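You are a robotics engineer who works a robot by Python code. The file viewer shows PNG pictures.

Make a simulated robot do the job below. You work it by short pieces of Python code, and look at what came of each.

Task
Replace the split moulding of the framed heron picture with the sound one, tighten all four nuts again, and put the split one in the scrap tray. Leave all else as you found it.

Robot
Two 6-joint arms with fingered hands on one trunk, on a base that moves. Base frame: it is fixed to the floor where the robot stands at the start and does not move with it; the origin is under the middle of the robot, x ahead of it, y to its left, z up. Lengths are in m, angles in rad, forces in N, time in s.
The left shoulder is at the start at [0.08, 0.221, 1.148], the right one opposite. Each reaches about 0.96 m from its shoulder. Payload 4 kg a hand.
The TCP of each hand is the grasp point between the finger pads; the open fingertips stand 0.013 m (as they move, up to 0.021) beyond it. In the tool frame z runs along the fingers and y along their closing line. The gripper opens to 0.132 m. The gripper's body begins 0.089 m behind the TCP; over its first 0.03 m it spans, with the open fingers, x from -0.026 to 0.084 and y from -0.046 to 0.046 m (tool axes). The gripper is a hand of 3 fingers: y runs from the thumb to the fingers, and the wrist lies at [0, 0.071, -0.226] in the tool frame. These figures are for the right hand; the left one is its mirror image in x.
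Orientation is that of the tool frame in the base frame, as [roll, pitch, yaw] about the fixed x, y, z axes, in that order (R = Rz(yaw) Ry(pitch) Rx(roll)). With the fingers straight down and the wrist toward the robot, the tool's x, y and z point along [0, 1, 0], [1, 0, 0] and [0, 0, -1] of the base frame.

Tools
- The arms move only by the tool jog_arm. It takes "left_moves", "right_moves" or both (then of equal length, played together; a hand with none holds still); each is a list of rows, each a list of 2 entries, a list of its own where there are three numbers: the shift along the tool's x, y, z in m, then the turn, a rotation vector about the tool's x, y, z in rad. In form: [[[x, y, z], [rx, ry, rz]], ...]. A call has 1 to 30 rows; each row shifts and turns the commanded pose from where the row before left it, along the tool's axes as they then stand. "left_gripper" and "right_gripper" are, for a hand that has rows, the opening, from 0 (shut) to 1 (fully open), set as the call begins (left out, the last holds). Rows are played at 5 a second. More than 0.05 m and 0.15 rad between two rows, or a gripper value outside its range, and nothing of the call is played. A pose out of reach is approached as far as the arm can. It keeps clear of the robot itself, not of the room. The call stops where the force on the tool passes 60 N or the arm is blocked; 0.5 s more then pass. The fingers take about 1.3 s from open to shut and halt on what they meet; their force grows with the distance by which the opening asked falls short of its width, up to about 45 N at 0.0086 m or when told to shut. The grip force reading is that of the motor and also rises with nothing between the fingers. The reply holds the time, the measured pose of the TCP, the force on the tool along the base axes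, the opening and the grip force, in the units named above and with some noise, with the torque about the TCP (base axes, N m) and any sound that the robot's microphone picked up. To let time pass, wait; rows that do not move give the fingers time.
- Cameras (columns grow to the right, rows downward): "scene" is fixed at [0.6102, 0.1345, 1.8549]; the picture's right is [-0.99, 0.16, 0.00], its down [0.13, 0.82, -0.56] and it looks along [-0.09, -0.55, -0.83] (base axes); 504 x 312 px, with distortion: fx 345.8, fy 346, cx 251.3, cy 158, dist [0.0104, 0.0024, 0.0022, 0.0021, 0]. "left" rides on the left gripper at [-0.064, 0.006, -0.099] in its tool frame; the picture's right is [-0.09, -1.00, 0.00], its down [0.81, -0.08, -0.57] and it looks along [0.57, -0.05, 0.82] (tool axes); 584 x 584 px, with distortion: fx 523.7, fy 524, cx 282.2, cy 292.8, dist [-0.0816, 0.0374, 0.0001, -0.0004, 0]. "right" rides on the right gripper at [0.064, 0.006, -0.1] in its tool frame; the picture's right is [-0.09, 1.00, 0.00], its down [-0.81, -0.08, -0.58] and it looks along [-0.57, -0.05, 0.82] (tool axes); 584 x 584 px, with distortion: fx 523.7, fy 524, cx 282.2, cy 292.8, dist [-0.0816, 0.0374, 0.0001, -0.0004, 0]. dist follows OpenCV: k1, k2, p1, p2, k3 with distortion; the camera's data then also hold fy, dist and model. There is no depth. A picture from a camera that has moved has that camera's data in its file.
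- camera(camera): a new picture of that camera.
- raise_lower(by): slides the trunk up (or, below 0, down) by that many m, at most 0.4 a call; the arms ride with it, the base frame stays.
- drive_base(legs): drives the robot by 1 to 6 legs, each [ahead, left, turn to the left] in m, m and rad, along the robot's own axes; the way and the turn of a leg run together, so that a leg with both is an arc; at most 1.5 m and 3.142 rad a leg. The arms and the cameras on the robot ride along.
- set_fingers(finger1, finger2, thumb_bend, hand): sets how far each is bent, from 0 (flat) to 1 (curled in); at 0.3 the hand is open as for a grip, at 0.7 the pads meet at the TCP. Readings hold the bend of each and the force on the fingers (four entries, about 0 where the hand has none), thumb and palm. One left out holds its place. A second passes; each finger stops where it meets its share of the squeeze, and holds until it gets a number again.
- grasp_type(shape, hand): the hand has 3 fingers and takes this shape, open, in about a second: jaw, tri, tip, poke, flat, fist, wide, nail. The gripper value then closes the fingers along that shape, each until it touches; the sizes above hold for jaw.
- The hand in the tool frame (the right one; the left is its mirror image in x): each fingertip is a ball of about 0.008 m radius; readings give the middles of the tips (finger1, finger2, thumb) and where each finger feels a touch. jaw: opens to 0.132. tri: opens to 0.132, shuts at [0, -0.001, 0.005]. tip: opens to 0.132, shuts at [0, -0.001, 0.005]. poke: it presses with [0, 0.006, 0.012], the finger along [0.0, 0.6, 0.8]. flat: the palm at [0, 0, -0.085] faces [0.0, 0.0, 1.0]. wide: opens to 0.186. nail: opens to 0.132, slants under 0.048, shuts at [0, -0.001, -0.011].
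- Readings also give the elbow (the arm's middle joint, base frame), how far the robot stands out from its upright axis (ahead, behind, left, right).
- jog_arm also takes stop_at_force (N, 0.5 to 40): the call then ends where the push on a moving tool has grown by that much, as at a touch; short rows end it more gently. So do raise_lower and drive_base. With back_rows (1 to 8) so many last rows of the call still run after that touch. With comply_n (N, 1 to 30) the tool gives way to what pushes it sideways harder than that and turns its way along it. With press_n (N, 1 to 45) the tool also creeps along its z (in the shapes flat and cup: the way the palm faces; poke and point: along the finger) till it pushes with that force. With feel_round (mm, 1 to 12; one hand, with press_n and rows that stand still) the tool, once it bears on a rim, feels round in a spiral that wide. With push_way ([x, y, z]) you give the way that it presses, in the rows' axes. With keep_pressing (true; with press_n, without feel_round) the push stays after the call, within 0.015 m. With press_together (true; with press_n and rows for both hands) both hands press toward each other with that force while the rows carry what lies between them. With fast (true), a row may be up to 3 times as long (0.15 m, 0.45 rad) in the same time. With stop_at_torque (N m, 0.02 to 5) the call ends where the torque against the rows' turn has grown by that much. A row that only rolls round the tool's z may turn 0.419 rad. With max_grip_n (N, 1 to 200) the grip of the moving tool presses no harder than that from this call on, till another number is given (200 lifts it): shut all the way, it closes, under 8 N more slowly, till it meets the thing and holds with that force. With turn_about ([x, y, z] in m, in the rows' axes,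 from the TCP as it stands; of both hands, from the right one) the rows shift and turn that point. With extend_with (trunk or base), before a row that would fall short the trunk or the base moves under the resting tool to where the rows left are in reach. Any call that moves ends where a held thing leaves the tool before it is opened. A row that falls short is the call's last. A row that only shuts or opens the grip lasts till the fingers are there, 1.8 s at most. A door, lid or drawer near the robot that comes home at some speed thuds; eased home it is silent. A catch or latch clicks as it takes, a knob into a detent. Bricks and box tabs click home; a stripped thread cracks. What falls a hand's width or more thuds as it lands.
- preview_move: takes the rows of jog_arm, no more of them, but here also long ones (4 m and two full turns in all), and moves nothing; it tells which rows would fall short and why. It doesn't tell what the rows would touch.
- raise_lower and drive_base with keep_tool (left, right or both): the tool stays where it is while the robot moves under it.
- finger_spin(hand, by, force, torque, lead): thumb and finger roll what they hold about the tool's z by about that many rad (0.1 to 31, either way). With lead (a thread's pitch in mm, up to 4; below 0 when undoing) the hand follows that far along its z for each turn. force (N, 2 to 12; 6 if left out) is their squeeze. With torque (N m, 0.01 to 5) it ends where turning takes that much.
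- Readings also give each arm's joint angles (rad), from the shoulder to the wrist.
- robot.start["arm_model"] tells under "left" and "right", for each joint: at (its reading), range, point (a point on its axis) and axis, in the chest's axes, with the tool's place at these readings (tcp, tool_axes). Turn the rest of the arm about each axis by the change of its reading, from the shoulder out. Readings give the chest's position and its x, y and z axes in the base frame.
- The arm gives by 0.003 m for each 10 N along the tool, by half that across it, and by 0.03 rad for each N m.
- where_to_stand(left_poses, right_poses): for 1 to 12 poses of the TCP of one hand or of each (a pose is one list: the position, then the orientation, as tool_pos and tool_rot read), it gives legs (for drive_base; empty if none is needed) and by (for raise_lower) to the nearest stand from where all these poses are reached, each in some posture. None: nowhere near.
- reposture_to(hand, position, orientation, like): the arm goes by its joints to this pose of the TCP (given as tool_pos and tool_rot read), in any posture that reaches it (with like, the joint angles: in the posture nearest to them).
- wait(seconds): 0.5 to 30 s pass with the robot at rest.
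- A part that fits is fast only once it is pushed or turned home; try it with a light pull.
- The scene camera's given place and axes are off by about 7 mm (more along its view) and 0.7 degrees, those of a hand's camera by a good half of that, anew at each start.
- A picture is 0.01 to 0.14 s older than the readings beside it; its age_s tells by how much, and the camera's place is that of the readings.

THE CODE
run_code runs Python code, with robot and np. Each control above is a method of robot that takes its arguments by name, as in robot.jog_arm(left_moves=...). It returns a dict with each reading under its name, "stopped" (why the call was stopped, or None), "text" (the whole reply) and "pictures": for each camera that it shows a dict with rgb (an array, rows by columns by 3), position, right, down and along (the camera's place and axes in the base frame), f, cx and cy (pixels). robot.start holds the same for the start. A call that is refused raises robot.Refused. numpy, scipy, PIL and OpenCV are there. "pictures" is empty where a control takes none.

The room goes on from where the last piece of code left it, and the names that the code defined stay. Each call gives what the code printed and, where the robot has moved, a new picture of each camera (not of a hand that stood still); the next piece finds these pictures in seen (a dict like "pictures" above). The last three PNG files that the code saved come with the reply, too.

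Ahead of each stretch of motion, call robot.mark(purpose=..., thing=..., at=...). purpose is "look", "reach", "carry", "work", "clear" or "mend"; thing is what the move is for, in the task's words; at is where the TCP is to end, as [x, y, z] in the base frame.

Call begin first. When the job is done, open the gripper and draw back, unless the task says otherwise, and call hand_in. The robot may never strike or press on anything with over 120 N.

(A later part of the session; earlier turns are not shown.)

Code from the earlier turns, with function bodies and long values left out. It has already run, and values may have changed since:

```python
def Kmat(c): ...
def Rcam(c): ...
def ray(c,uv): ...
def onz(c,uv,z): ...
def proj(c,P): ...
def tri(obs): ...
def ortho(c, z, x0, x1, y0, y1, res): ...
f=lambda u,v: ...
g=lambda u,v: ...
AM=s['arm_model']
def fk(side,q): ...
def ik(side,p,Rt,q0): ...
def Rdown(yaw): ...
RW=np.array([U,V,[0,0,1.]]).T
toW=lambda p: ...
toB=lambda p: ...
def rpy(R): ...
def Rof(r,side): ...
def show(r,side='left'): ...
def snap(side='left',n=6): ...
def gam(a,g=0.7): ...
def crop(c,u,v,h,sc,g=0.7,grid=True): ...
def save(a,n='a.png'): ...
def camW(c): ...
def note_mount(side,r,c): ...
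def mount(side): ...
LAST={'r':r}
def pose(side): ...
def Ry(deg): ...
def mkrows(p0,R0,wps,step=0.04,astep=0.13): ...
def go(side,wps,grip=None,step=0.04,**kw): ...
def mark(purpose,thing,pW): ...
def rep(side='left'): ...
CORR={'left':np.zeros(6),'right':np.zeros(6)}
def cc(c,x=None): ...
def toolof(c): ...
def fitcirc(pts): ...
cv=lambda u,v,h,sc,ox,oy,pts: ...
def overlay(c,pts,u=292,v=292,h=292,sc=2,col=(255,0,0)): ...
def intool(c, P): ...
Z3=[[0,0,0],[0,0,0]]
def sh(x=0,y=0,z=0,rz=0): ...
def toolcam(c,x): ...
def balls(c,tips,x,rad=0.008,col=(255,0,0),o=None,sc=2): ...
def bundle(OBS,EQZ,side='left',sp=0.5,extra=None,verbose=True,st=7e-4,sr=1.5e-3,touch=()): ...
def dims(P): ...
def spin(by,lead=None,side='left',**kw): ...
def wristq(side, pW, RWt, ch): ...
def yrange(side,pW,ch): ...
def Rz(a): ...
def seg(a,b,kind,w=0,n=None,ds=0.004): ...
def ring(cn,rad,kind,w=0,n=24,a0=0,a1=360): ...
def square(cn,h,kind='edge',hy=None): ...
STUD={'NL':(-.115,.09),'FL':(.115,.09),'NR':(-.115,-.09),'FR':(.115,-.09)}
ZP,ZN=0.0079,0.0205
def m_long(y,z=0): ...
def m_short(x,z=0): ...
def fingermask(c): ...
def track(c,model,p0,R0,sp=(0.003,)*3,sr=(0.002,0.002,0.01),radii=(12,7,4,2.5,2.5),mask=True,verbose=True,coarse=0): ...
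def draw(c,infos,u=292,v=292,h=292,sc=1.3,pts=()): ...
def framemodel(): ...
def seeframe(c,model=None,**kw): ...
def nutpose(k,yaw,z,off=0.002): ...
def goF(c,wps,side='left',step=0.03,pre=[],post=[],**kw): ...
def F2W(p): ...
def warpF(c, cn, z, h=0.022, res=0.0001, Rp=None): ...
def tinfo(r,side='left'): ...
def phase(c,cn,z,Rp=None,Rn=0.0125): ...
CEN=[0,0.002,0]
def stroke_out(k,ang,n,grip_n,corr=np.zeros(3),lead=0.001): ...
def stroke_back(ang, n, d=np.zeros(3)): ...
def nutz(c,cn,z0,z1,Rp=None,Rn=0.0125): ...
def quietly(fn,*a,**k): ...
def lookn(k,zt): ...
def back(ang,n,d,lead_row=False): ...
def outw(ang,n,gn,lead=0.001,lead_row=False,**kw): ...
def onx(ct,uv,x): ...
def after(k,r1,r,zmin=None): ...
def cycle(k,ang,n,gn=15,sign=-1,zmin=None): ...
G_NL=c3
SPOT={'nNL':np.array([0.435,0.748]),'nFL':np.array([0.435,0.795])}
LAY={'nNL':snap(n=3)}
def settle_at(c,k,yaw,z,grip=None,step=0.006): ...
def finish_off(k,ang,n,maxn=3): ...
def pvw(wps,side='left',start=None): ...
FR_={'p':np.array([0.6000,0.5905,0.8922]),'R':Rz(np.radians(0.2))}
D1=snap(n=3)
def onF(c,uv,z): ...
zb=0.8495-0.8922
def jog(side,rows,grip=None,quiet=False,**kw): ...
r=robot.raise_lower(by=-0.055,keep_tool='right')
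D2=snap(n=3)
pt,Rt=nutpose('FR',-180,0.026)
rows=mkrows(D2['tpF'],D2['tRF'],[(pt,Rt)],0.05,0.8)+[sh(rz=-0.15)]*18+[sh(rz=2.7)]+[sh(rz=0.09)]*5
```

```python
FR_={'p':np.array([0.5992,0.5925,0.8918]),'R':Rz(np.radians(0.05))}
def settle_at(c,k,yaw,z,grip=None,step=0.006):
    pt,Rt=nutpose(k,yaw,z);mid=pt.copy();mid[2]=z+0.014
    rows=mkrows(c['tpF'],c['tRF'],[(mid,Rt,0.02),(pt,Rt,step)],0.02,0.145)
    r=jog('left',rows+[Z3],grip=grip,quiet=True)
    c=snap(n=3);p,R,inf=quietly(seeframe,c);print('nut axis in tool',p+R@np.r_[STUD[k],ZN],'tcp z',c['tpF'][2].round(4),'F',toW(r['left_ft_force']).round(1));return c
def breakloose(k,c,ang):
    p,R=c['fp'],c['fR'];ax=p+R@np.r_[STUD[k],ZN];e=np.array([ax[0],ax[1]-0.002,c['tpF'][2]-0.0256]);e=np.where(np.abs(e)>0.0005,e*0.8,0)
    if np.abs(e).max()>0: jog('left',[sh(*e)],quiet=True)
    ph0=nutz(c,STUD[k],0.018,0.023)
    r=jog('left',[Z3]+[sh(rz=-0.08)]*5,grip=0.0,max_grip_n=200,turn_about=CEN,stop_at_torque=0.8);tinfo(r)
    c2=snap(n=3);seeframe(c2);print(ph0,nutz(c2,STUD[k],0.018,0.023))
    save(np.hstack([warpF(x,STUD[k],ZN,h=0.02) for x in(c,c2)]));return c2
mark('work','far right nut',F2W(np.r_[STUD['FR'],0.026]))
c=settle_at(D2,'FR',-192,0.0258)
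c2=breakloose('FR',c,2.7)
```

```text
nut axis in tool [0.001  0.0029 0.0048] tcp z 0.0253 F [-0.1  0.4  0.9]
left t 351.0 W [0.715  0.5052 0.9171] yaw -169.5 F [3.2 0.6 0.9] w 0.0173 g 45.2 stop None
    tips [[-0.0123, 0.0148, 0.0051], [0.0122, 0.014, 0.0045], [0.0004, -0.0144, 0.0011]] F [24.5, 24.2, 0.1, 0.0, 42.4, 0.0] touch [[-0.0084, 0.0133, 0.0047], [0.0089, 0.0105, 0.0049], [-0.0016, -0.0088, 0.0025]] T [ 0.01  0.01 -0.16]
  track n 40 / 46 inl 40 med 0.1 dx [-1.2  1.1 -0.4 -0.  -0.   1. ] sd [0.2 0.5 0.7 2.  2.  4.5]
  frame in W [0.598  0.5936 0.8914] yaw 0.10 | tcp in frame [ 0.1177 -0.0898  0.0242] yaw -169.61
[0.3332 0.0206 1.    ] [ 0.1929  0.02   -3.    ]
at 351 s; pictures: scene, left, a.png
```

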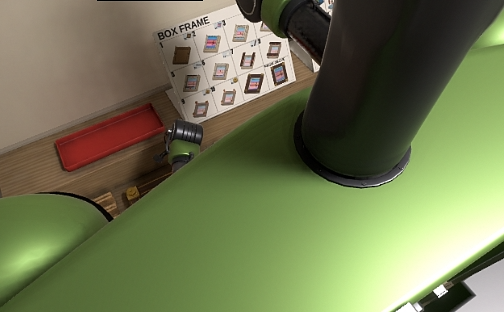

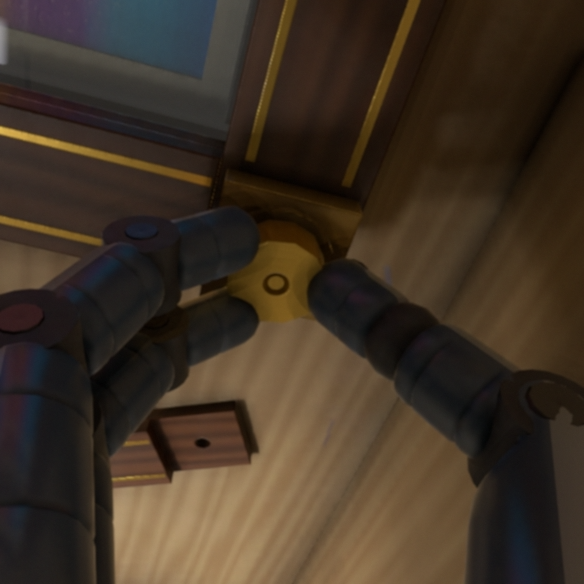

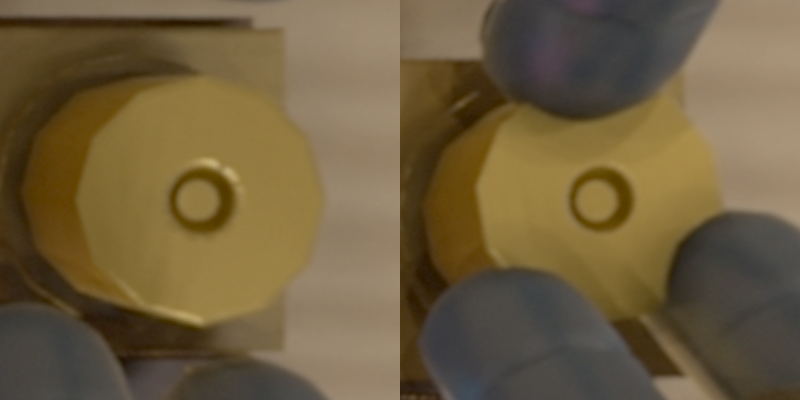

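```python
r1=jog('left',[sh(z=-0.00005,rz=-0.2)]*3+[sh(z=-0.00005,rz=-0.34)]*5,turn_about=[0,0.0022,0]);tinfo(r1)
ST=dict(zt=ZN,d=np.zeros(3),n=0)
r=back(2.7,7,[0,0,0.0],lead_row=True);after('FR',r1,r)
for i in range(3): cycle('FR',2.7,7)
```

```text
left t 353.5 W [0.7131 0.5036 0.9197] yaw -37.3 F [1.7 3.6 5.2] w 0.0163 g 44.8 stop None
    tips [[-0.0116, 0.0139, 0.0039], [0.0118, 0.0113, 0.0038], [0.0001, -0.0102, 0.0004]] F [21.1, 28.0, 0.0, 0.0, 43.6, 0.0] touch [[-0.0086, 0.0119, 0.0085], [0.0086, 0.0079, 0.0091], [-0.0039, -0.01, 0.0093]] T [0.1  0.04 0.  ]
1 t 356.8 w 0.0163 F [2. 4. 5.] Tz 0.0 | rise 0.7 ph 13 err [0.  0.1 1.1] fr [0.6   0.594]
2 t 362.9 w 0.0184 F [-0.  2. -0.] Tz -0.04 | rise 1.1 ph 9 err [-0.6 -0.6  1.3] fr [0.601 0.594]
3 t 369.0 w 0.0187 F [-1.  3.  0.] Tz 0.0 | rise 1.5 ph -14 err [-0.5  0.   1.6] fr [0.599 0.594]
4 t 375.1 w 0.0181 F [1. 2. 3.] Tz -0.01 | rise 1.9 ph -13 err [-0.6 -0.2  0.5] fr [0.599 0.594]
at 375 s; pictures: scene, left
```

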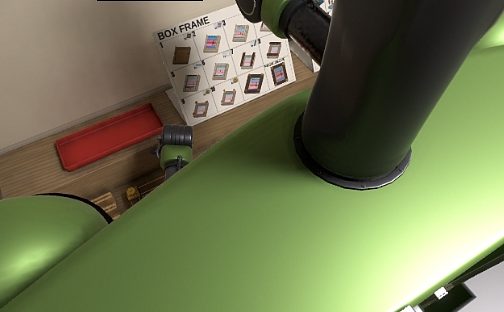

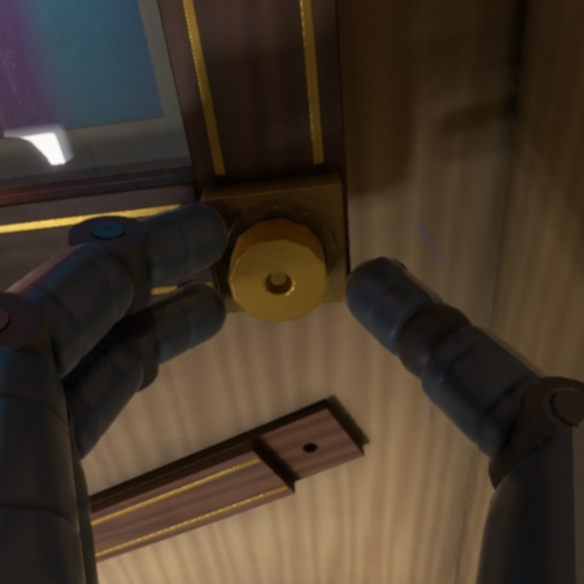

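```python
for i in range(5): cycle('FR',2.7,7)
c=finish_off('FR',2.0,5,maxn=2);tinfo(LAST['r'])
```

```text
5 t 380.8 w 0.018 F [-2.  3. -0.] Tz -0.03 | rise 2.3 ph 9 err [-0.1 -0.3  0.4] fr [0.599 0.593]
6 t 386.9 w 0.0171 F [0. 3. 2.] Tz 0.01 | rise 2.9 ph -13 err [0.8 0.1 0. ] fr [0.599 0.592]
7 t 393.0 w 0.0184 F [-3. -0.  0.] Tz -0.01 | rise 3.3 ph -13 err [-0.2  0.3  0.3] fr [0.599 0.593]
8 t 398.7 w 0.0175 F [-2. -0. -0.] Tz 0.0 | rise 3.6 ph 11 err [ 0.   0.1 -0. ] fr [0.599 0.593]
9 t 404.6 w 0.018 F [-0.  2. -0.] Tz 0.0 | rise 4.1 ph -14 err [ 0.1 -0.3  0.6] fr [0.599 0.593]
pull None [ 0.1134 -0.0894  0.0469] 0.0158 14.5
    tips [[-0.0119, 0.0126, 0.0043], [0.012, 0.0129, 0.0033], [0.0007, -0.0137, 0.002]] F [5.8, 4.1, 0.0, 0.1, 9.5, 0.0] touch [[-0.0094, 0.0099, 0.004], [0.009, 0.0099, 0.0027], [0.0002, -0.0091, 0.0028]] T [-0.   -0.01  0.02]
at 410 s; pictures: scene, left
```

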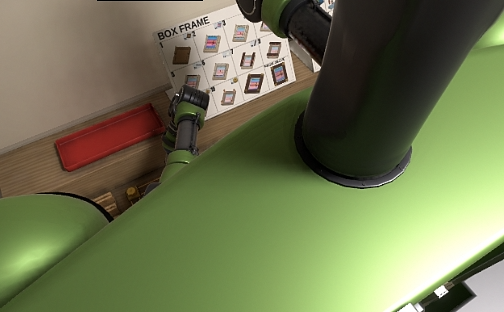

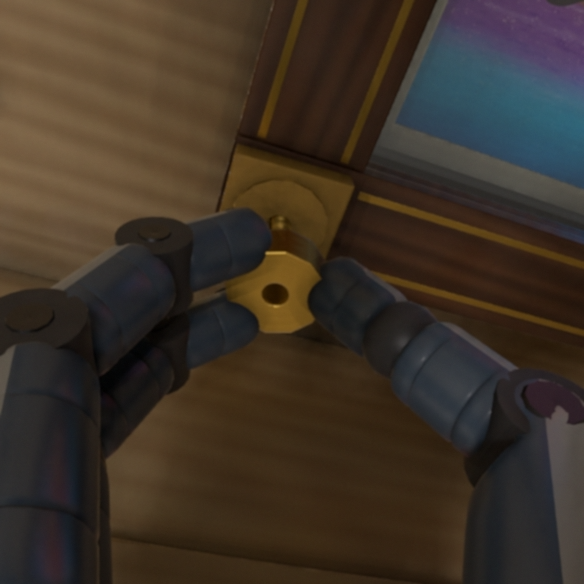

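```python
c=snap(n=6);save(np.hstack([crop(c,280,275,75,4,g=0.55),crop(G_NL,280,275,75,4,g=0.55)]))
```

```text
at 410 s; pictures: a.png
```

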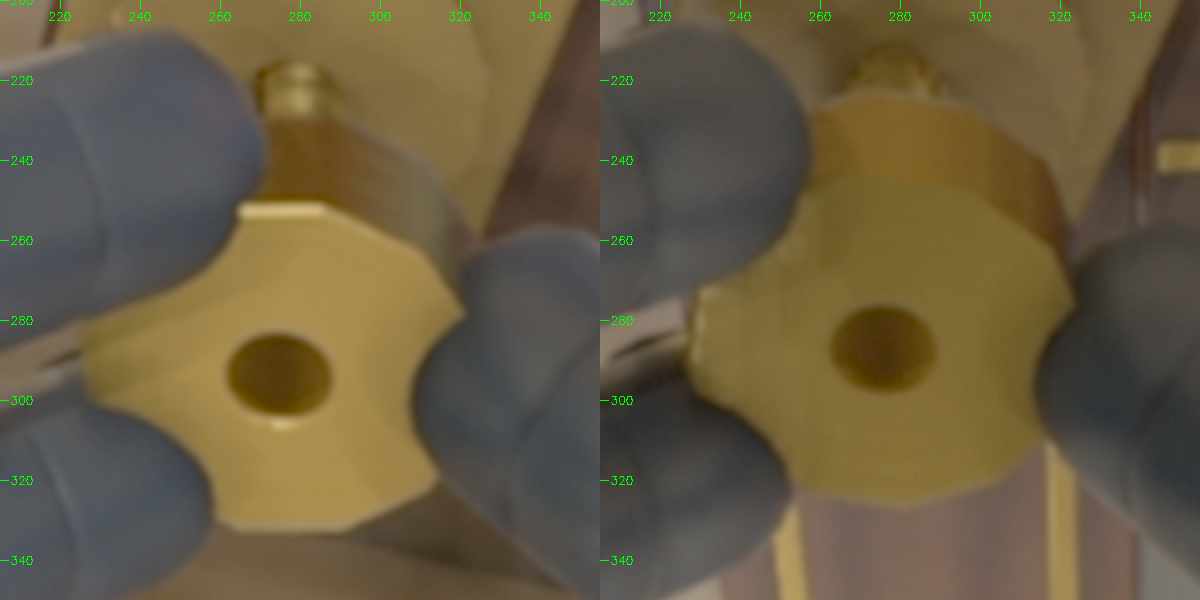

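```python
SPOT['nFR']=np.array([0.515,0.40]);R_=Ry(-125)
mark('carry','far right nut',[0.515,0.40,0.865])
r=go('left',[([0.66,0.46,0.945],Ry(-95)),([0.53,0.405,0.915],R_),([0.515,0.40,0.895],R_),([0.515,0.40,0.871],R_,0.012)],step=0.035)
r=jog('left',[sh(z=0.0012)]*12,stop_at_force=2);tinfo(r);rep()
```

```text
left t 412.7 W [0.5154 0.398  0.8745] yaw -124.7 F [-0.2  0.3 -0.3] w 0.0155 g 14.1 stop None
left t 415.5 W [0.5158 0.3986 0.8631] yaw -124.6 F [-0.3 -0.8 -1.1] w 0.0156 g 14.8 stop stopped in row 12 (left hand): the force on the tool changed by as much as 
    tips [[-0.012, 0.0115, 0.0038], [0.012, 0.0129, 0.0033], [0.0007, -0.0137, 0.002]] F [6.8, 4.8, 0.0, 0.1, 10.3, 0.0] touch [[-0.0083, 0.0102, 0.0037], [0.0087, 0.0097, 0.0041], [-0.0004, -0.0088, 0.0026]] T [-0.01  0.    0.01]
  pose [0.5159 0.3996 0.8619] yaw -124.70 z [-0.0072 -0.0062 -1.    ]
at 415 s; pictures: scene, left
```

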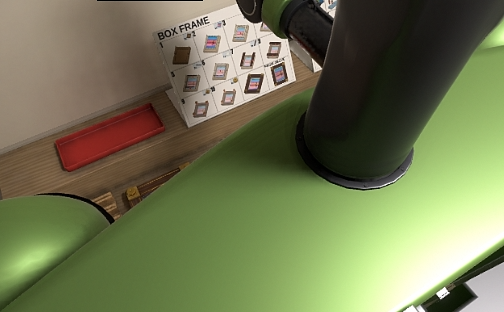

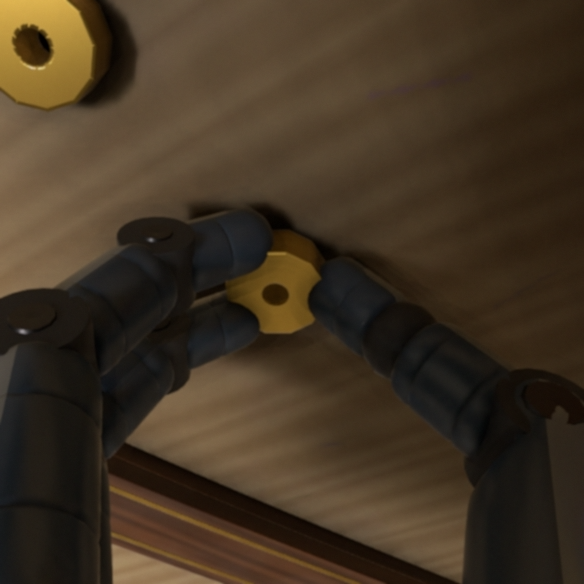

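```python
mark('clear','far right nut',[0.515,0.40,0.92])
r=jog('left',[Z3],grip=0.034/0.132,quiet=True)
LAY['nFR']=snap(n=3);print(toolof(LAY['nFR'])[0])
pt,Rt=nutpose('FL',-168,0.045)
mark('reach','far left nut',F2W(np.r_[STUD['FL'],0.026]))
r=go('left',[([0.515,0.40,0.895],Ry(-125),0.02),([0.545,0.445,0.95],Ry(-133),0.04),(F2W(pt)+[-0.02,-0.02,0.012],Ry(-165),0.045),(F2W(pt),FR_['R']@Rt,0.02)])
D2=snap(n=3);seeframe(D2)
pt,Rt=nutpose('FL',-168,0.026)
rows=mkrows(D2['tpF'],D2['tRF'],[(pt,Rt)],0.05,0.8)+[sh(rz=0.05)]*4+[sh(rz=-2.0)]+[sh(rz=-0.1)]*10
print(len(rows),robot.preview_move(left_moves=rows)['text'].split('\n')[0])
```

```text
[0.5168 0.3995 0.8641]
left t 420.8 W [0.7169 0.6814 0.9371] yaw -168.2 F [0.7 0.2 0.2] w 0.0341 g 0.1 stop None
  track n 101 / 128 inl 99 med 0.13 dx [-2.4  0.3 -0.4 -0.5  0.1 -1.8] sd [0.1 0.3 0.4 1.8 2.  1.9]
  frame in W [0.5968 0.5928 0.8914] yaw -0.05 | tcp in frame [0.1193 0.0893 0.044 ] yaw -168.19
16 left hand would fall short: row 8, 9, 10, 11, 12, 13, 14, 15, 16 (row 8: joint 5 at its end (1 is at the shoulder); short by 0.002 m and 0.052 rad; the last pose is in reach with the trunk moved by 0.05 m; with extend_with the robot looks for a place from which the rows are in reach)
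at 421 s; pictures: scene, left
```

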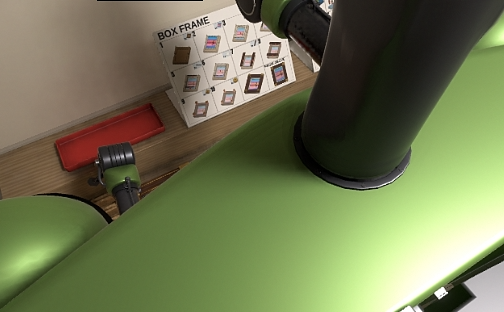

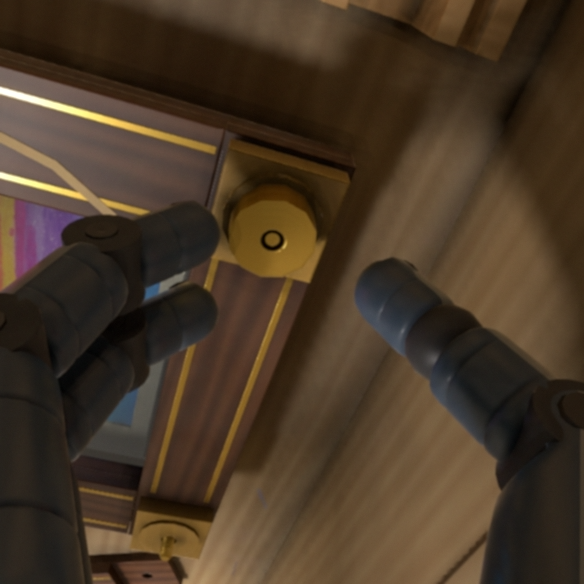

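```python
r=robot.raise_lower(by=0.045,keep_tool='left');show(r);print(r['chest position'])
D2=snap(n=3);seeframe(D2)
pt,Rt=nutpose('FL',-177,0.026)
rows=mkrows(D2['tpF'],D2['tRF'],[(pt,Rt)],0.05,0.8)+[sh(rz=0.04)]+[sh(rz=-2.0)]+[sh(rz=-0.1)]*12
pv=robot.preview_move(left_moves=rows)['text'].split('\n')[0];print(len(rows),pv)
```

```text
left t 422.4 W [0.7172 0.6814 0.9367] yaw -168.24 z [ 0.0031  0.0027 -1.    ] F [-1.1  0.2 -0.4] w 0.0341 g 0.0 stop None
[0.5178, 0.0464, 1.5485]
  track n 102 / 128 inl 100 med 0.13 dx [-1.9  0.9 -0.2 -0.4 -0.  -2.1] sd [0.1 0.3 0.4 1.8 2.  1.9]
  frame in W [0.5973 0.5934 0.8916] yaw -0.07 | tcp in frame [0.1189 0.0887 0.0434] yaw -168.17
15 every row is in reach
at 422 s; pictures: scene, right
```

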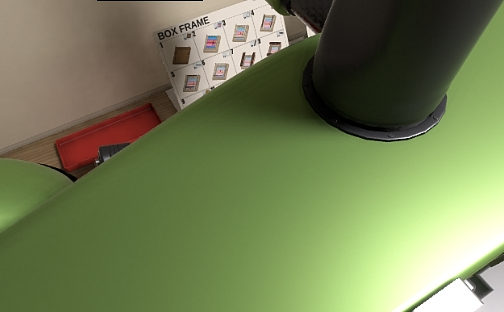

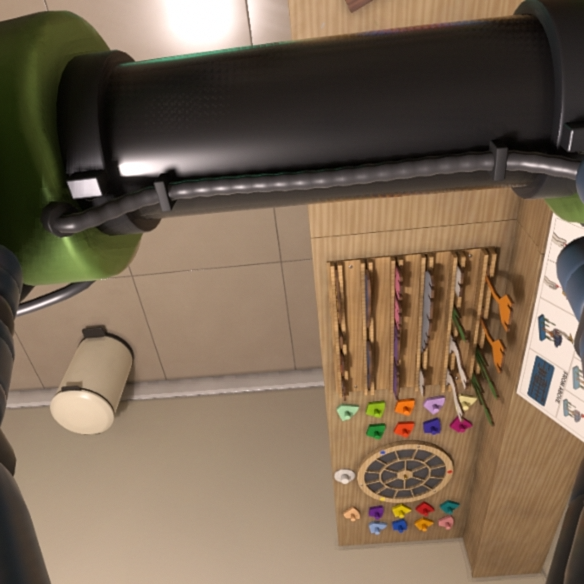

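```python
FR_={'p':np.array([0.5982,0.5930,0.8918]),'R':Rz(np.radians(0.0))}
mark('work','far left nut',F2W(np.r_[STUD['FL'],0.026]))
c=settle_at(D2,'FL',-177,0.0258)
c2=breakloose('FL',c,3.0)
```

```text
nut axis in tool [-0.0005  0.0023  0.0063] tcp z 0.0268 F [0.5 0.2 0.5]
left t 426.9 W [0.7156 0.6808 0.9204] yaw -154.5 F [-0.4 -4.1  2.8] w 0.0158 g 45.7 stop None
    tips [[-0.0118, 0.0145, 0.0049], [0.0119, 0.0099, 0.0046], [0.0004, -0.0091, 0.0007]] F [26.2, 18.5, 0.1, 0.1, 38.4, 0.0] touch [[-0.0097, 0.0126, 0.0072], [0.0066, 0.0077, 0.0116], [-0.0007, -0.01, 0.0109]] T [-0.03 -0.04 -0.09]
  track n 63 / 103 inl 57 med 0.23 dx [ 1.1  0.6  0.2 -0.2 -0.2  5.6] sd [0.3 0.4 0.8 2.  2.  2.8]
  frame in W [0.5993 0.5936 0.892 ] yaw 0.32 | tcp in frame [0.1178 0.0885 0.0274] yaw -154.78
[0.326  0.0201 3.    ] [ 0.1847  0.0202 13.    ]
at 427 s; pictures: scene, left, a.png
```

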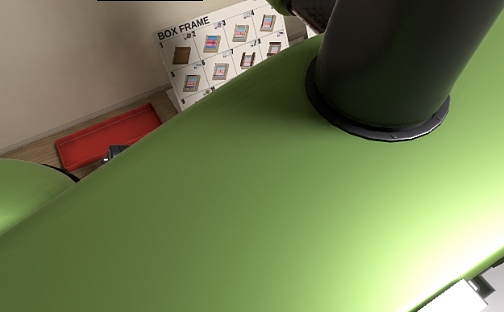

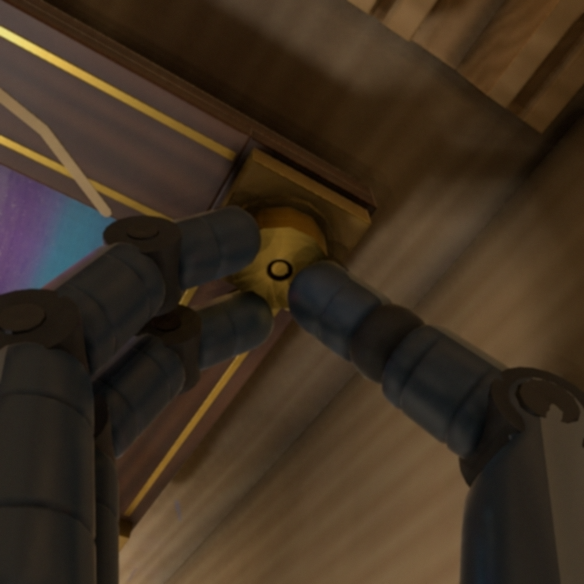

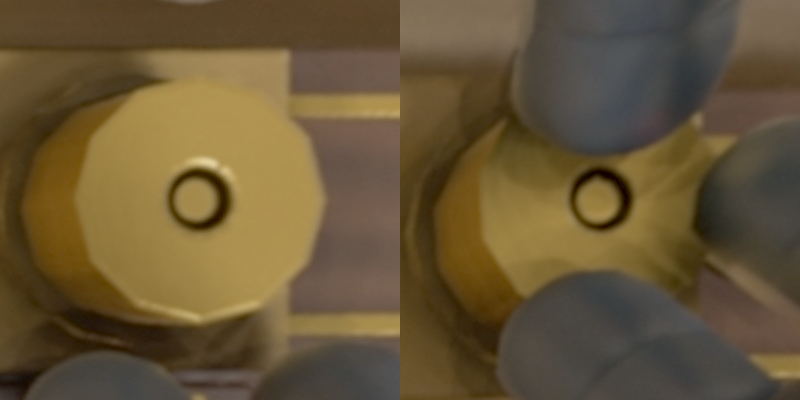

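```python
r1=jog('left',[sh(z=-0.00005,rz=-0.18)]*3+[sh(z=-0.00005,rz=-0.343)]*6,turn_about=[-0.0005,0.002,0]);tinfo(r1)
ST=dict(zt=ZN,d=np.zeros(3),n=0)
r=back(3.0,8,[0,0,0.0],lead_row=True);after('FL',r1,r)
for i in range(3): cycle('FL',3.0,8)
```

```text
left t 429.4 W [0.7108 0.6858 0.9207] yaw -5.2 F [-4.2  8.4 10.8] w 0.0156 g 45.4 stop None
    tips [[-0.0118, 0.0143, 0.0037], [0.012, 0.0092, 0.0036], [-0.0004, -0.0098, 0.0002]] F [25.0, 23.6, 0.0, 0.0, 44.5, 0.1] touch [[-0.0091, 0.0111, 0.0077], [0.0067, 0.007, 0.0115], [-0.001, -0.0112, 0.0104]] T [ 0.08  0.09 -0.01]
    ['left hand out of reach, approached as far as the arm can: row 2 (row 2: joint 5 at its end (1 is at the shoulder); short by 0.002 m and 0.384 rad)']
1 t 431.6 w 0.0156 F [-4.  8. 11.] Tz -0.01 | rise 1.0 ph -14 err [-2.4 -0.6  2. ] fr [0.596 0.594]
    ['left hand out of reach, approached as far as the arm can: row 2 (row 2: joint 5 at its end (1 is at the shoulder); short by 0.001 m and 0.367 rad)']
    ['left hand out of reach, approached as far as the arm can: row 2 (row 2: joint 5 at its end (1 is at the shoulder); short by 0.001 m and 0.367 rad)']
2 t 434.2 w 0.0157 F [ 2.  1. -0.] Tz -0.03 | rise 0.9 ph -7 err [-2.2 -0.7  1.9] fr [0.596 0.594]
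    ['left hand out of reach, approached as far as the arm can: row 2 (row 2: joint 5 at its end (1 is at the shoulder); short by 0.001 m and 0.367 rad)']
    ['left hand out of reach, approached as far as the arm can: row 2 (row 2: joint 5 at its end (1 is at the shoulder); short by 0.001 m and 0.367 rad)']
3 t 436.9 w 0.0155 F [2. 2. 1.] Tz -0.03 | rise 0.8 ph -5 err [-2.2 -0.7  1.4] fr [0.596 0.594]
    ['left hand out of reach, approached as far as the arm can: row 2 (row 2: joint 5 at its end (1 is at the shoulder); short by 0.001 m and 0.367 rad)']
    ['left hand out of reach, approached as far as the arm can: row 2 (row 2: joint 5 at its end (1 is at the shoulder); short by 0.001 m and 0.367 rad)']
4 t 439.8 w 0.0163 F [-0.  1. -0.] Tz 0.01 | rise 0.9 ph -7 err [-2.2 -0.8  1.4] fr [0.596 0.594]
at 440 s; pictures: scene, left
```

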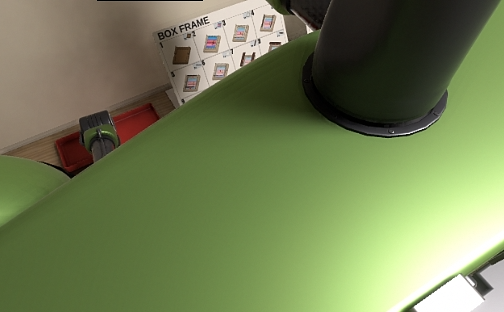

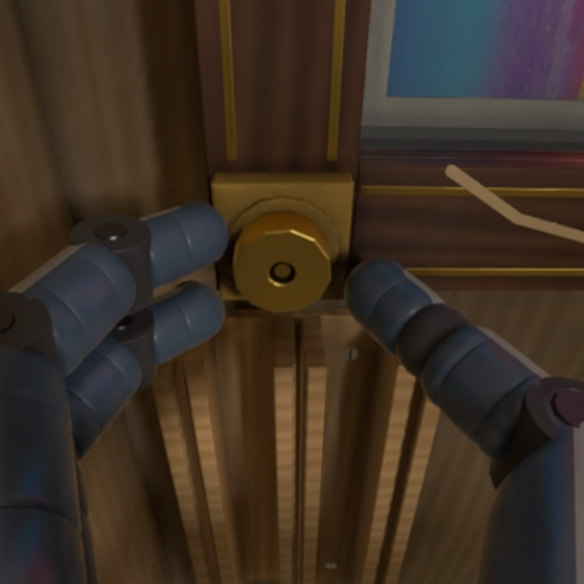

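```python
print(LAST['r']['left_joint angles'],LAST['r']['chest position'])
for rows in ([sh(z=0.0014)]+[sh(rz=0.1)]*12,[sh(rz=0.1)]*12,[sh(rz=0.375)]*4,[sh(z=0.004)]+[sh(rz=0.1)]*12):
    print(robot.preview_move(left_moves=rows)['text'].split('\n')[0])
```

```text
[-0.08, 0.604, 0.0, 0.731, -0.01, -2.033, -0.012] [0.5194, 0.0458, 1.5513]
left hand would fall short: row 2, 3, 4, 5, 6, 7, 8, 9, 10, 11, 12, 13 (row 2: joint 5 at its end (1 is at the shoulder); short by 0.0 m and 0.105 rad; another posture of the arm reaches the last pose; with extend_with the robot looks for a place from which the rows are in reach)
left hand would fall short: row 1, 2, 3, 4, 5, 6, 7, 8, 9, 10, 11, 12 (row 1: joint 5 at its end (1 is at the shoulder); short by 0.0 m and 0.105 rad; another posture of the arm reaches the last pose; with extend_with the robot looks for a place from which the rows are in reach)
left hand would fall short: row 1, 2, 3, 4 (row 1: joint 5 at its end (1 is at the shoulder); short by 0.0 m and 0.367 rad; another posture of the arm reaches the last pose; with extend_with the robot looks for a place from which the rows are in reach)
every row is in reach
at 440 s; pictures: scene
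```

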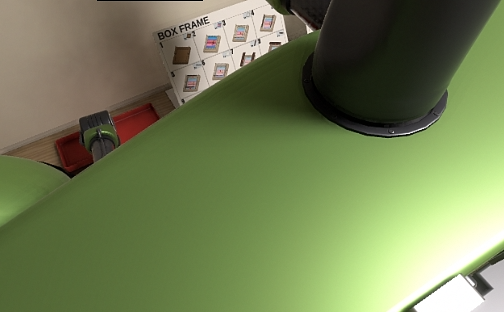

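```python
class Short(Exception):pass
_jog=jog
def jog(side,rows,grip=None,quiet=False,**kw):
    r=_jog(side,rows,grip,quiet,**kw)
    if 'out of reach' in r['text'] or (r['stopped'] and 'as much as was asked' not in r['stopped'] and 'torque' not in r['stopped']): raise Short(r['stopped'])
    return r
mark('mend','far left nut',F2W(np.r_[STUD['FL'],0.026]))
r1=LAST['r'];r=robot.raise_lower(by=0.012);show(r)
jog('left',[sh(-0.0015,-0.0005,0.0125)],quiet=True)
r=back(3.0,8,[0,0,0.0]);after('FL',r1,r)
mark('work','far left nut',F2W(np.r_[STUD['FL'],0.026]))
for i in range(2): cycle('FL',2.6,7)
```

```text
left t 440.8 W [0.7117 0.6855 0.9311] yaw -5.12 z [-0.0032  0.0043 -1.    ] F [ 0.3 -0.4  0.1] w 0.0304 g 0.1 stop None
5 t 443.9 w 0.0304 F [-0. -0.  1.] Tz 0.02 | rise 0.2 ph -11 err [1.4 0.2 0.7] fr [0.598 0.593]
6 t 450.3 w 0.0156 F [-3. -5.  2.] Tz -0.03 | rise 0.5 ph 13 err [1.2 0.4 0.5] fr [0.599 0.593]
7 t 456.0 w 0.0162 F [-2. -2. -0.] Tz -0.04 | rise 1.1 ph -3 err [0.7 0.1 0.4] fr [0.599 0.594]
at 456 s; pictures: scene, right, left
```

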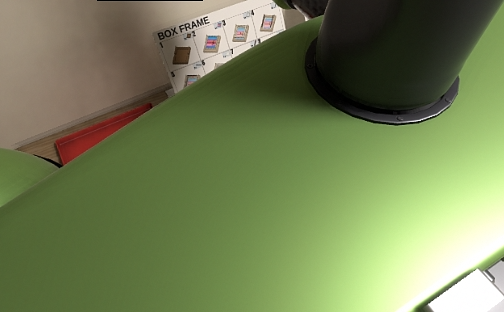

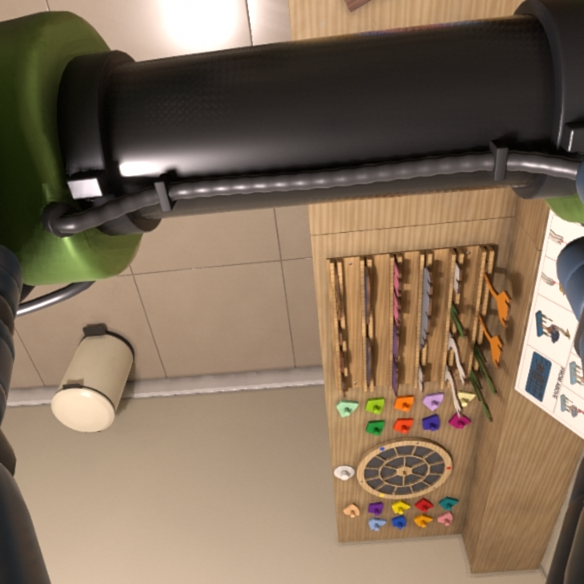

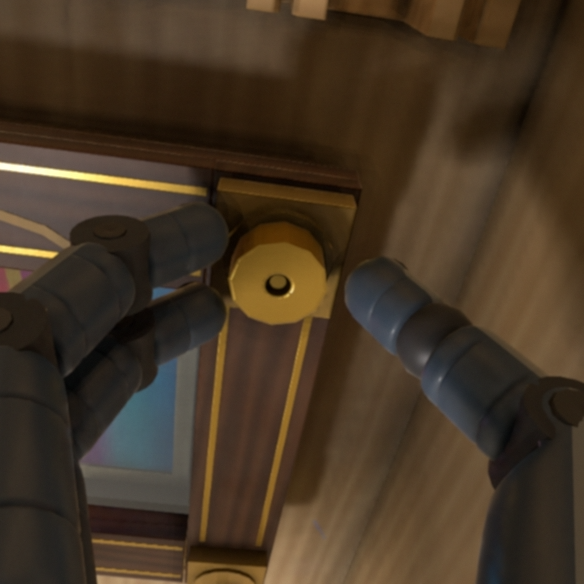

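```python
for i in range(6): cycle('FL',2.6,7)
c=finish_off('FL',2.3,6,maxn=2);tinfo(LAST['r'])
```

```text
8 t 461.7 w 0.0171 F [-2. -0. -2.] Tz -0.06 | rise 1.4 ph -14 err [0.9 0.1 0.6] fr [0.598 0.594]
9 t 467.7 w 0.0189 F [-3. -2.  1.] Tz -0.04 | rise 2.1 ph 5 err [0.4 0.7 0.8] fr [0.598 0.592]
10 t 473.6 w 0.0166 F [-3.  1.  1.] Tz -0.03 | rise 2.5 ph 5 err [-0.1 -0.1  0.9] fr [0.599 0.592]
11 t 479.7 w 0.0164 F [-2.  1.  2.] Tz -0.03 | rise 2.6 ph 5 err [-0.2  0.1  0.6] fr [0.599 0.592]
12 t 485.5 w 0.0146 F [-1.  0.  0.] Tz 0.01 | rise 3.0 ph -5 err [-0.6  0.9  0.6] fr [0.599 0.593]
13 t 491.6 w 0.016 F [-3.  1.  1.] Tz -0.02 | rise 3.6 ph -13 err [ 0.8 -0.3  0.9] fr [0.597 0.594]
left t 496.0 W [0.7097 0.6844 0.9198] yaw -45.3 F [-1.   1.8  0.4] w 0.0168 g 14.1 stop stopped in row 5 (left hand): the force on the tool changed by as much as w
pull stopped in row 5 ( [0.1126 0.091  0.0272] 0.0168 14.1
14 t 498.9 w 0.0167 F [ 0. -0. -0.] Tz -0.01 | rise 4.0 ph -13 err [ 0.5 -0.2  2.4] fr [0.598 0.595]
pull None [0.1131 0.0908 0.0492] 0.016 13.8
    tips [[-0.0122, 0.0136, 0.0053], [0.0122, 0.0147, 0.0047], [-0.0001, -0.0148, 0.003]] F [8.0, 6.6, 0.0, 0.0, 12.1, 0.0] touch [[-0.0076, 0.0107, 0.0043], [0.0081, 0.0115, 0.0047], [0.0002, -0.0086, 0.0019]] T [0.01 0.01 0.01]
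at 504 s; pictures: scene, left
```

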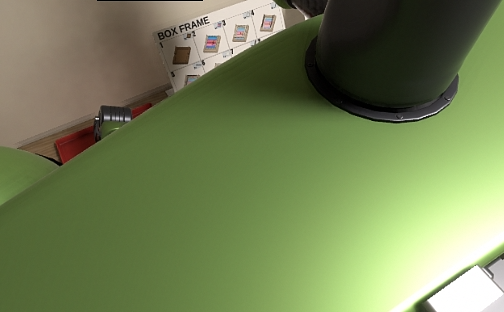

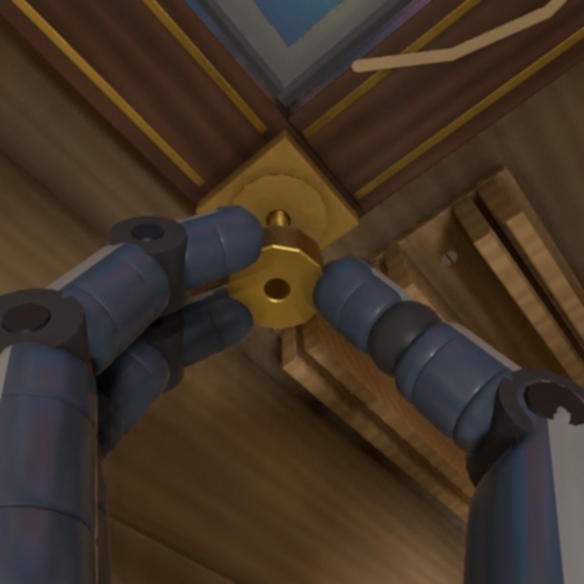

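```python
SPOT['nFL']=np.array([0.485,0.795]);R_=Ry(-145)
mark('carry','far left nut',[0.485,0.795,0.865])
wps=[([0.67,0.705,0.95],Ry(-75)),([0.51,0.785,0.925],Ry(-140)),([0.485,0.795,0.895],R_),([0.485,0.795,0.870],R_,0.013)]
pvw(wps)
r=go('left',wps,step=0.035)
r=jog('left',[sh(z=0.0012)]*12,stop_at_force=2);tinfo(r);rep()
```

```text
16 every row is in reach
left t 507.9 W [0.4862 0.7948 0.8713] yaw -144.9 F [-0.  -0.6  0.4] w 0.0161 g 14.0 stop None
left t 509.9 W [0.486  0.7947 0.8647] yaw -144.9 F [-0.7 -0.1 -0.2] w 0.0161 g 14.1 stop stopped in row 7 (left hand): the force on the tool changed by as much as w
    tips [[-0.0122, 0.0136, 0.0053], [0.0119, 0.0151, 0.004], [-0.0001, -0.0148, 0.003]] F [8.2, 7.2, 0.0, 0.1, 12.3, 0.0] touch [[-0.0078, 0.0121, 0.0047], [0.0079, 0.0114, 0.0037], [0.0001, -0.0083, 0.0033]] T [-0.03 -0.01 -0.03]
  pose [0.486  0.7958 0.8643] yaw -144.92 z [ 0.003  -0.0019 -1.    ]
at 510 s; pictures: scene, left
```

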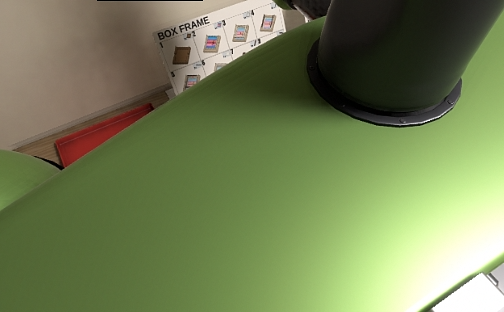

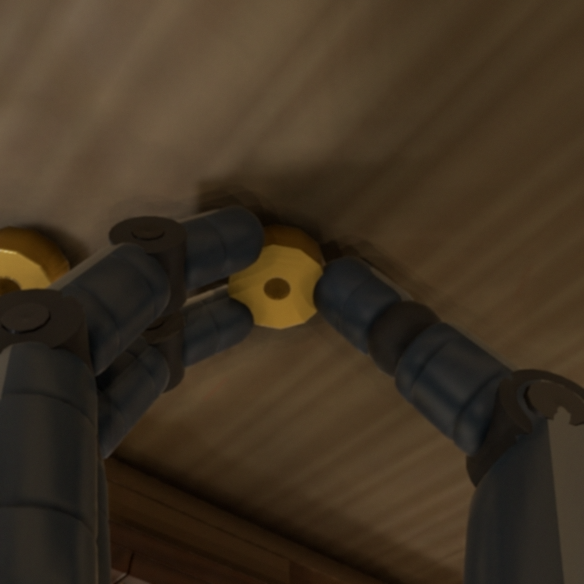

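```python
mark('clear','far left nut',[0.485,0.795,0.92])
r=jog('left',[Z3],grip=0.031/0.132,quiet=True)
LAY['nFL']=snap(n=3);print(toolof(LAY['nFL'])[0])
FR_={'p':np.array([0.5985,0.5930,0.8918]),'R':Rz(np.radians(0.1))}
jog('left',[sh(z=-0.015),sh(z=-0.025)],quiet=True)
pt=np.r_[STUD['NL'],0.05];Rt=Ry(-112)
mark('reach','near left corner plate',F2W(np.r_[STUD['NL'],0.015]))
r=go('left',[([0.485,0.77,0.94],Ry(-135)),(F2W(pt),FR_['R']@Rt,0.025)],grip=0.052/0.132,step=0.03)
E1=snap(n=4);seeframe(E1)
def plate_model(z=0): return square([0,0,z],0.018)
def seeplate(c,p0,R0,angs=(0,),**kw):
    best=None
    for a in angs:
        p,R,inf=quietly(track,c,plate_model(),p0,R0@Rz(np.radians(a)),**kw)
        if inf is None: continue
        sc=(np.abs(inf['e'])<0.8).sum()
        if best is None or sc>best[0]:best=(sc,p,R,inf)
    return best
sc,p,R,inf=seeplate(E1,E1['fp']+E1['fR']@np.r_[STUD['NL'],ZP],E1['fR'],angs=range(-40,-5,5),sp=(0.0007,0.0007,0.0003),sr=(0.002,0.002,0.1),radii=(5,4,2.5,2.5))
Rf=E1['fR'].T@R;print(sc,len(inf['uv']),E1['fR'].T@(p-E1['fp']),np.degrees(np.arctan2(Rf[1,0],Rf[0,0])))
save(draw(E1,[inf],280,220,120,3))
```

```text
[0.486  0.7957 0.8646]
left t 513.7 W [0.4831 0.6798 0.943 ] yaw -112.1 F [0.1 0.5 0.5] w 0.0509 g 0.1 stop None
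  track n 159 / 214 inl 154 med 0.12 dx [-1.1 -0.6  2.  -0.6 -0.9 -2.3] sd [0.3 0.1 0.3 1.6 1.6 1.3]
  frame in W [0.5974 0.5924 0.8938] yaw -0.03 | tcp in frame [-0.1155  0.0894  0.0504] yaw -111.99
35 40 [-0.1149  0.0892  0.008 ] -22.101445706794877
at 514 s; pictures: scene, left, a.png
```

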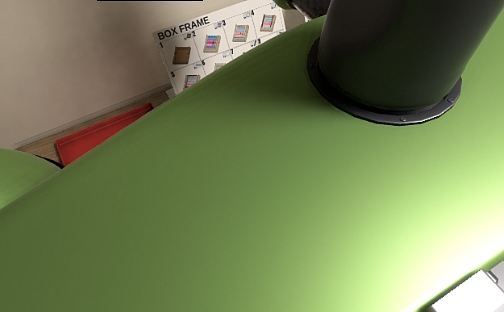

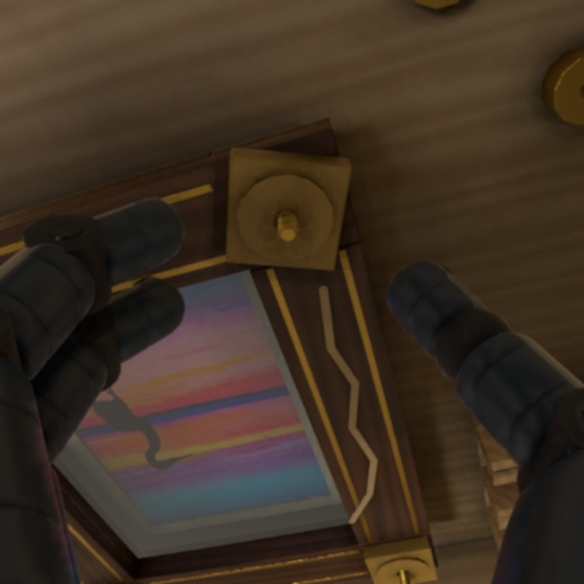

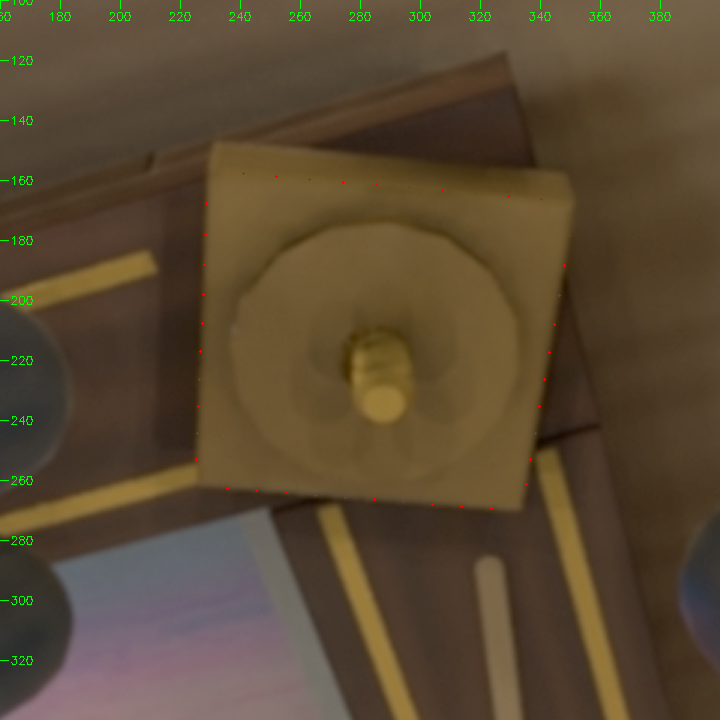

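```python
def descend(c,pt,Rt,grip=None,slow=0.012,step=0.006):
    mid=np.array(pt)+[0,0,slow]
    rows=mkrows(c['tpF'],c['tRF'],([(mid,Rt,0.02)] if c['tpF'][2]>mid[2] else [])+[(pt,Rt,step)],0.02,0.145)
    r=jog('left',rows+[Z3],grip=grip,quiet=True)
    c=snap(n=3);quietly(seeframe,c);print('at',c['tpF'],'err',((c['tpF']-pt)*1000).round(1),'F',toW(r['left_ft_force']).round(1),r['left_finger forces']);return c
c=descend(E1,np.array([-0.115,0.0892,0.0152]),Ry(-112.1))
r=jog('left',[Z3],grip=0.0,max_grip_n=10);tinfo(r)
c1=snap(n=3);seeframe(c1)
```

```text
at [-0.1152  0.089   0.0149] err [-0.2 -0.2 -0.3] F [-0.7  0.5  1.4] [0.1, 1.2, 0.1, 0.0, 0.0, 0.0]
left t 516.5 W [0.484  0.6828 0.9077] yaw -112.2 F [0.1 0.9 0.6] w 0.031 g 10.3 stop None
    tips [[-0.0123, 0.0243, 0.0051], [0.0117, 0.0251, 0.0053], [0.0004, -0.0235, 0.004]] F [4.5, 3.9, 0.0, 0.0, 8.3, 0.1] touch [[-0.0109, 0.0187, 0.0066], [0.0117, 0.0188, 0.0068], [-0.0006, -0.0165, 0.0067]] T [-0.01  0.03 -0.01]
  track n 80 / 116 inl 79 med 0.08 dx [-2.7  1.  -0.8  0.  -0.2 -5.8] sd [0.5 0.1 0.6 2.  2.  1.5]
  frame in W [0.5958 0.594  0.891 ] yaw -0.23 | tcp in frame [-0.1138  0.0895  0.0149] yaw -111.92
at 516 s; pictures: scene, left
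```

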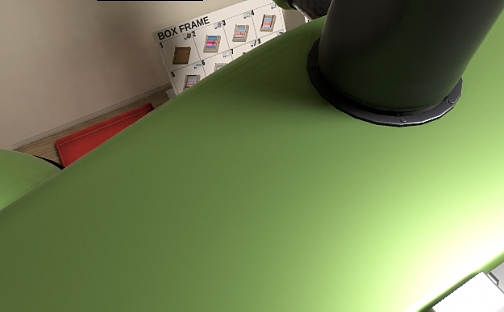

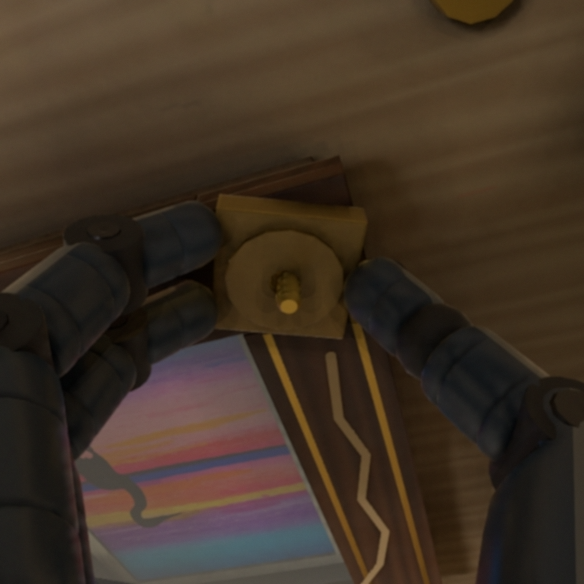

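```python
PSP={'NL':(0.435,0.44),'NR':(0.51,0.44),'FR':(0.585,0.44),'FL':(0.66,0.44)}
mark('carry','near left corner plate',list(PSP['NL'])+[0.865])
def lift(n1=7,n2=4,f=5):
    return jog('left',[sh(z=-0.002)]*n1+[sh(z=-0.005)]*n2,stop_at_force=f)
r=lift();tinfo(r)
c3=snap(n=4);seeframe(c3)
sc,p,R,inf=seeplate(c3,np.array([0,0.001,0.007]),np.diag([1,-1,-1.]),sp=(0.003,0.003,0.003),sr=(0.05,0.05,0.05),radii=(8,5,3,2.5));print(sc,p,R,inf['sd'])
save(draw(c3,[inf],285,260,110,3))
```

```text
left t 517.6 W [0.4829 0.6803 0.9121] yaw -112.1 F [-1.2 -0.7  6.4] w 0.0286 g 10.0 stop stopped in row 3 (left hand): the force on the tool changed by as much as w
    tips [[-0.0126, 0.0234, 0.0057], [0.0117, 0.0229, 0.0055], [0.0002, -0.0183, 0.0026]] F [3.2, 2.6, 0.0, 0.0, 7.7, 0.0] touch [[-0.0128, 0.0167, 0.0074], [0.011, 0.016, 0.0063], [0.001, -0.0172, 0.0098]] T [ 0.07 -0.01  0.02]
  track n 81 / 126 inl 78 med 0.07 dx [ 0.6 -0.5  0.2 -0.  -0.1 -7.2] sd [0.7 0.1 0.7 2.  2.  1.6]
  frame in W [0.5991 0.5925 0.892 ] yaw -0.31 | tcp in frame [-0.1171  0.0887  0.0194] yaw -111.96
10 [-0.0001  0.0006  0.0075] [[ 0.9992  0.0199  0.0333]
 [ 0.0197 -0.9998  0.007 ]
 [ 0.0335 -0.0063 -0.9994]] [0.001  0.0003 0.0014 0.0421 0.0214 0.0274]
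at 518 s; pictures: scene, left, a.png
```

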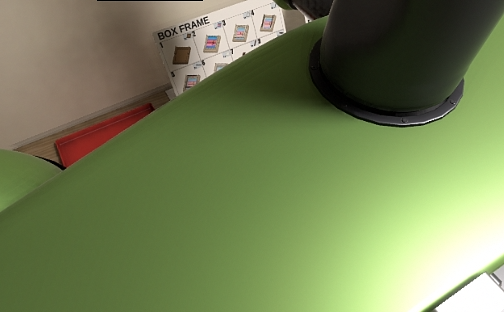

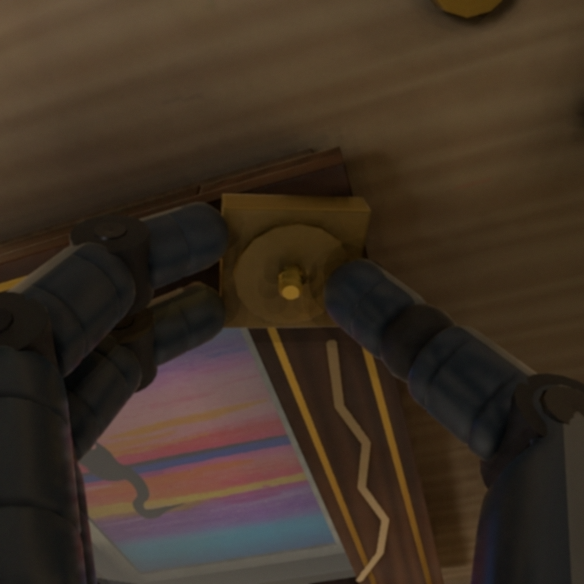

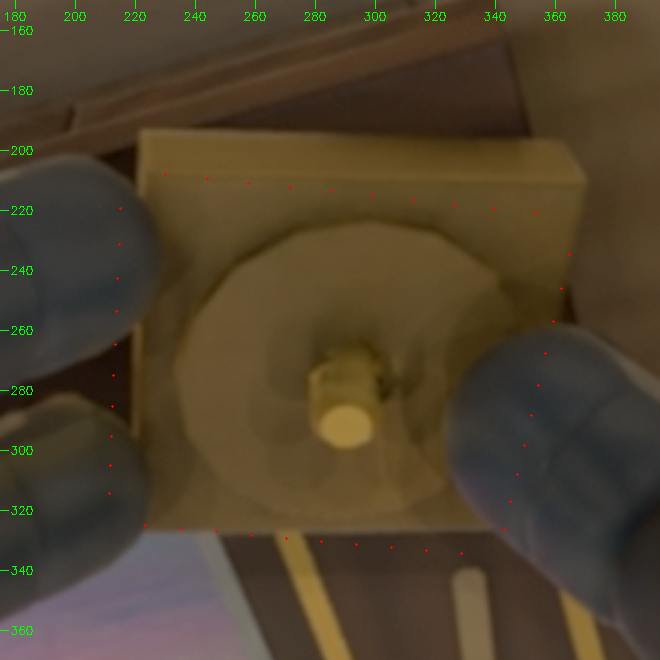

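```python
mark('mend','near left corner plate',F2W(np.r_[STUD['NL'],0.016]))
r=jog('left',[Z3],grip=0.048/0.132);tinfo(r)
c=snap(n=3);seeframe(c)
sc,p,R,inf=seeplate(c,c['fp']+c['fR']@np.r_[STUD['NL'],ZP],c['fR'],angs=range(-32,-10,5),sp=(0.0007,0.0007,0.0003),sr=(0.002,0.002,0.1),radii=(5,4,2.5,2.5))
Rf=c['fR'].T@R;print(sc,len(inf['uv']),c['fR'].T@(p-c['fp']),np.degrees(np.arctan2(Rf[1,0],Rf[0,0])))
save(draw(c,[inf],285,260,110,3))
```

```text
left t 519.6 W [0.4827 0.6807 0.9122] yaw -112.1 F [ 0.6 -0.4  0.9] w 0.0474 g 0.1 stop None
    tips [[-0.0118, 0.0313, 0.0049], [0.0125, 0.0299, 0.005], [-0.0001, -0.0319, 0.0033]] F [0.0, 0.1, 0.0, 0.1, 0.1, 0.0] touch None T [-0.    0.04 -0.03]
  track n 88 / 126 inl 86 med 0.08 dx [-0.9 -0.7  0.   0.  -0.1 -7.9] sd [0.5 0.1 0.6 2.  2.  1.4]
  frame in W [0.5976 0.5923 0.8918] yaw -0.35 | tcp in frame [-0.1144  0.0892  0.0193] yaw -111.86
28 40 [-0.1149  0.0893  0.0081] -21.63849222437078
at 520 s; pictures: scene, left, a.png
```

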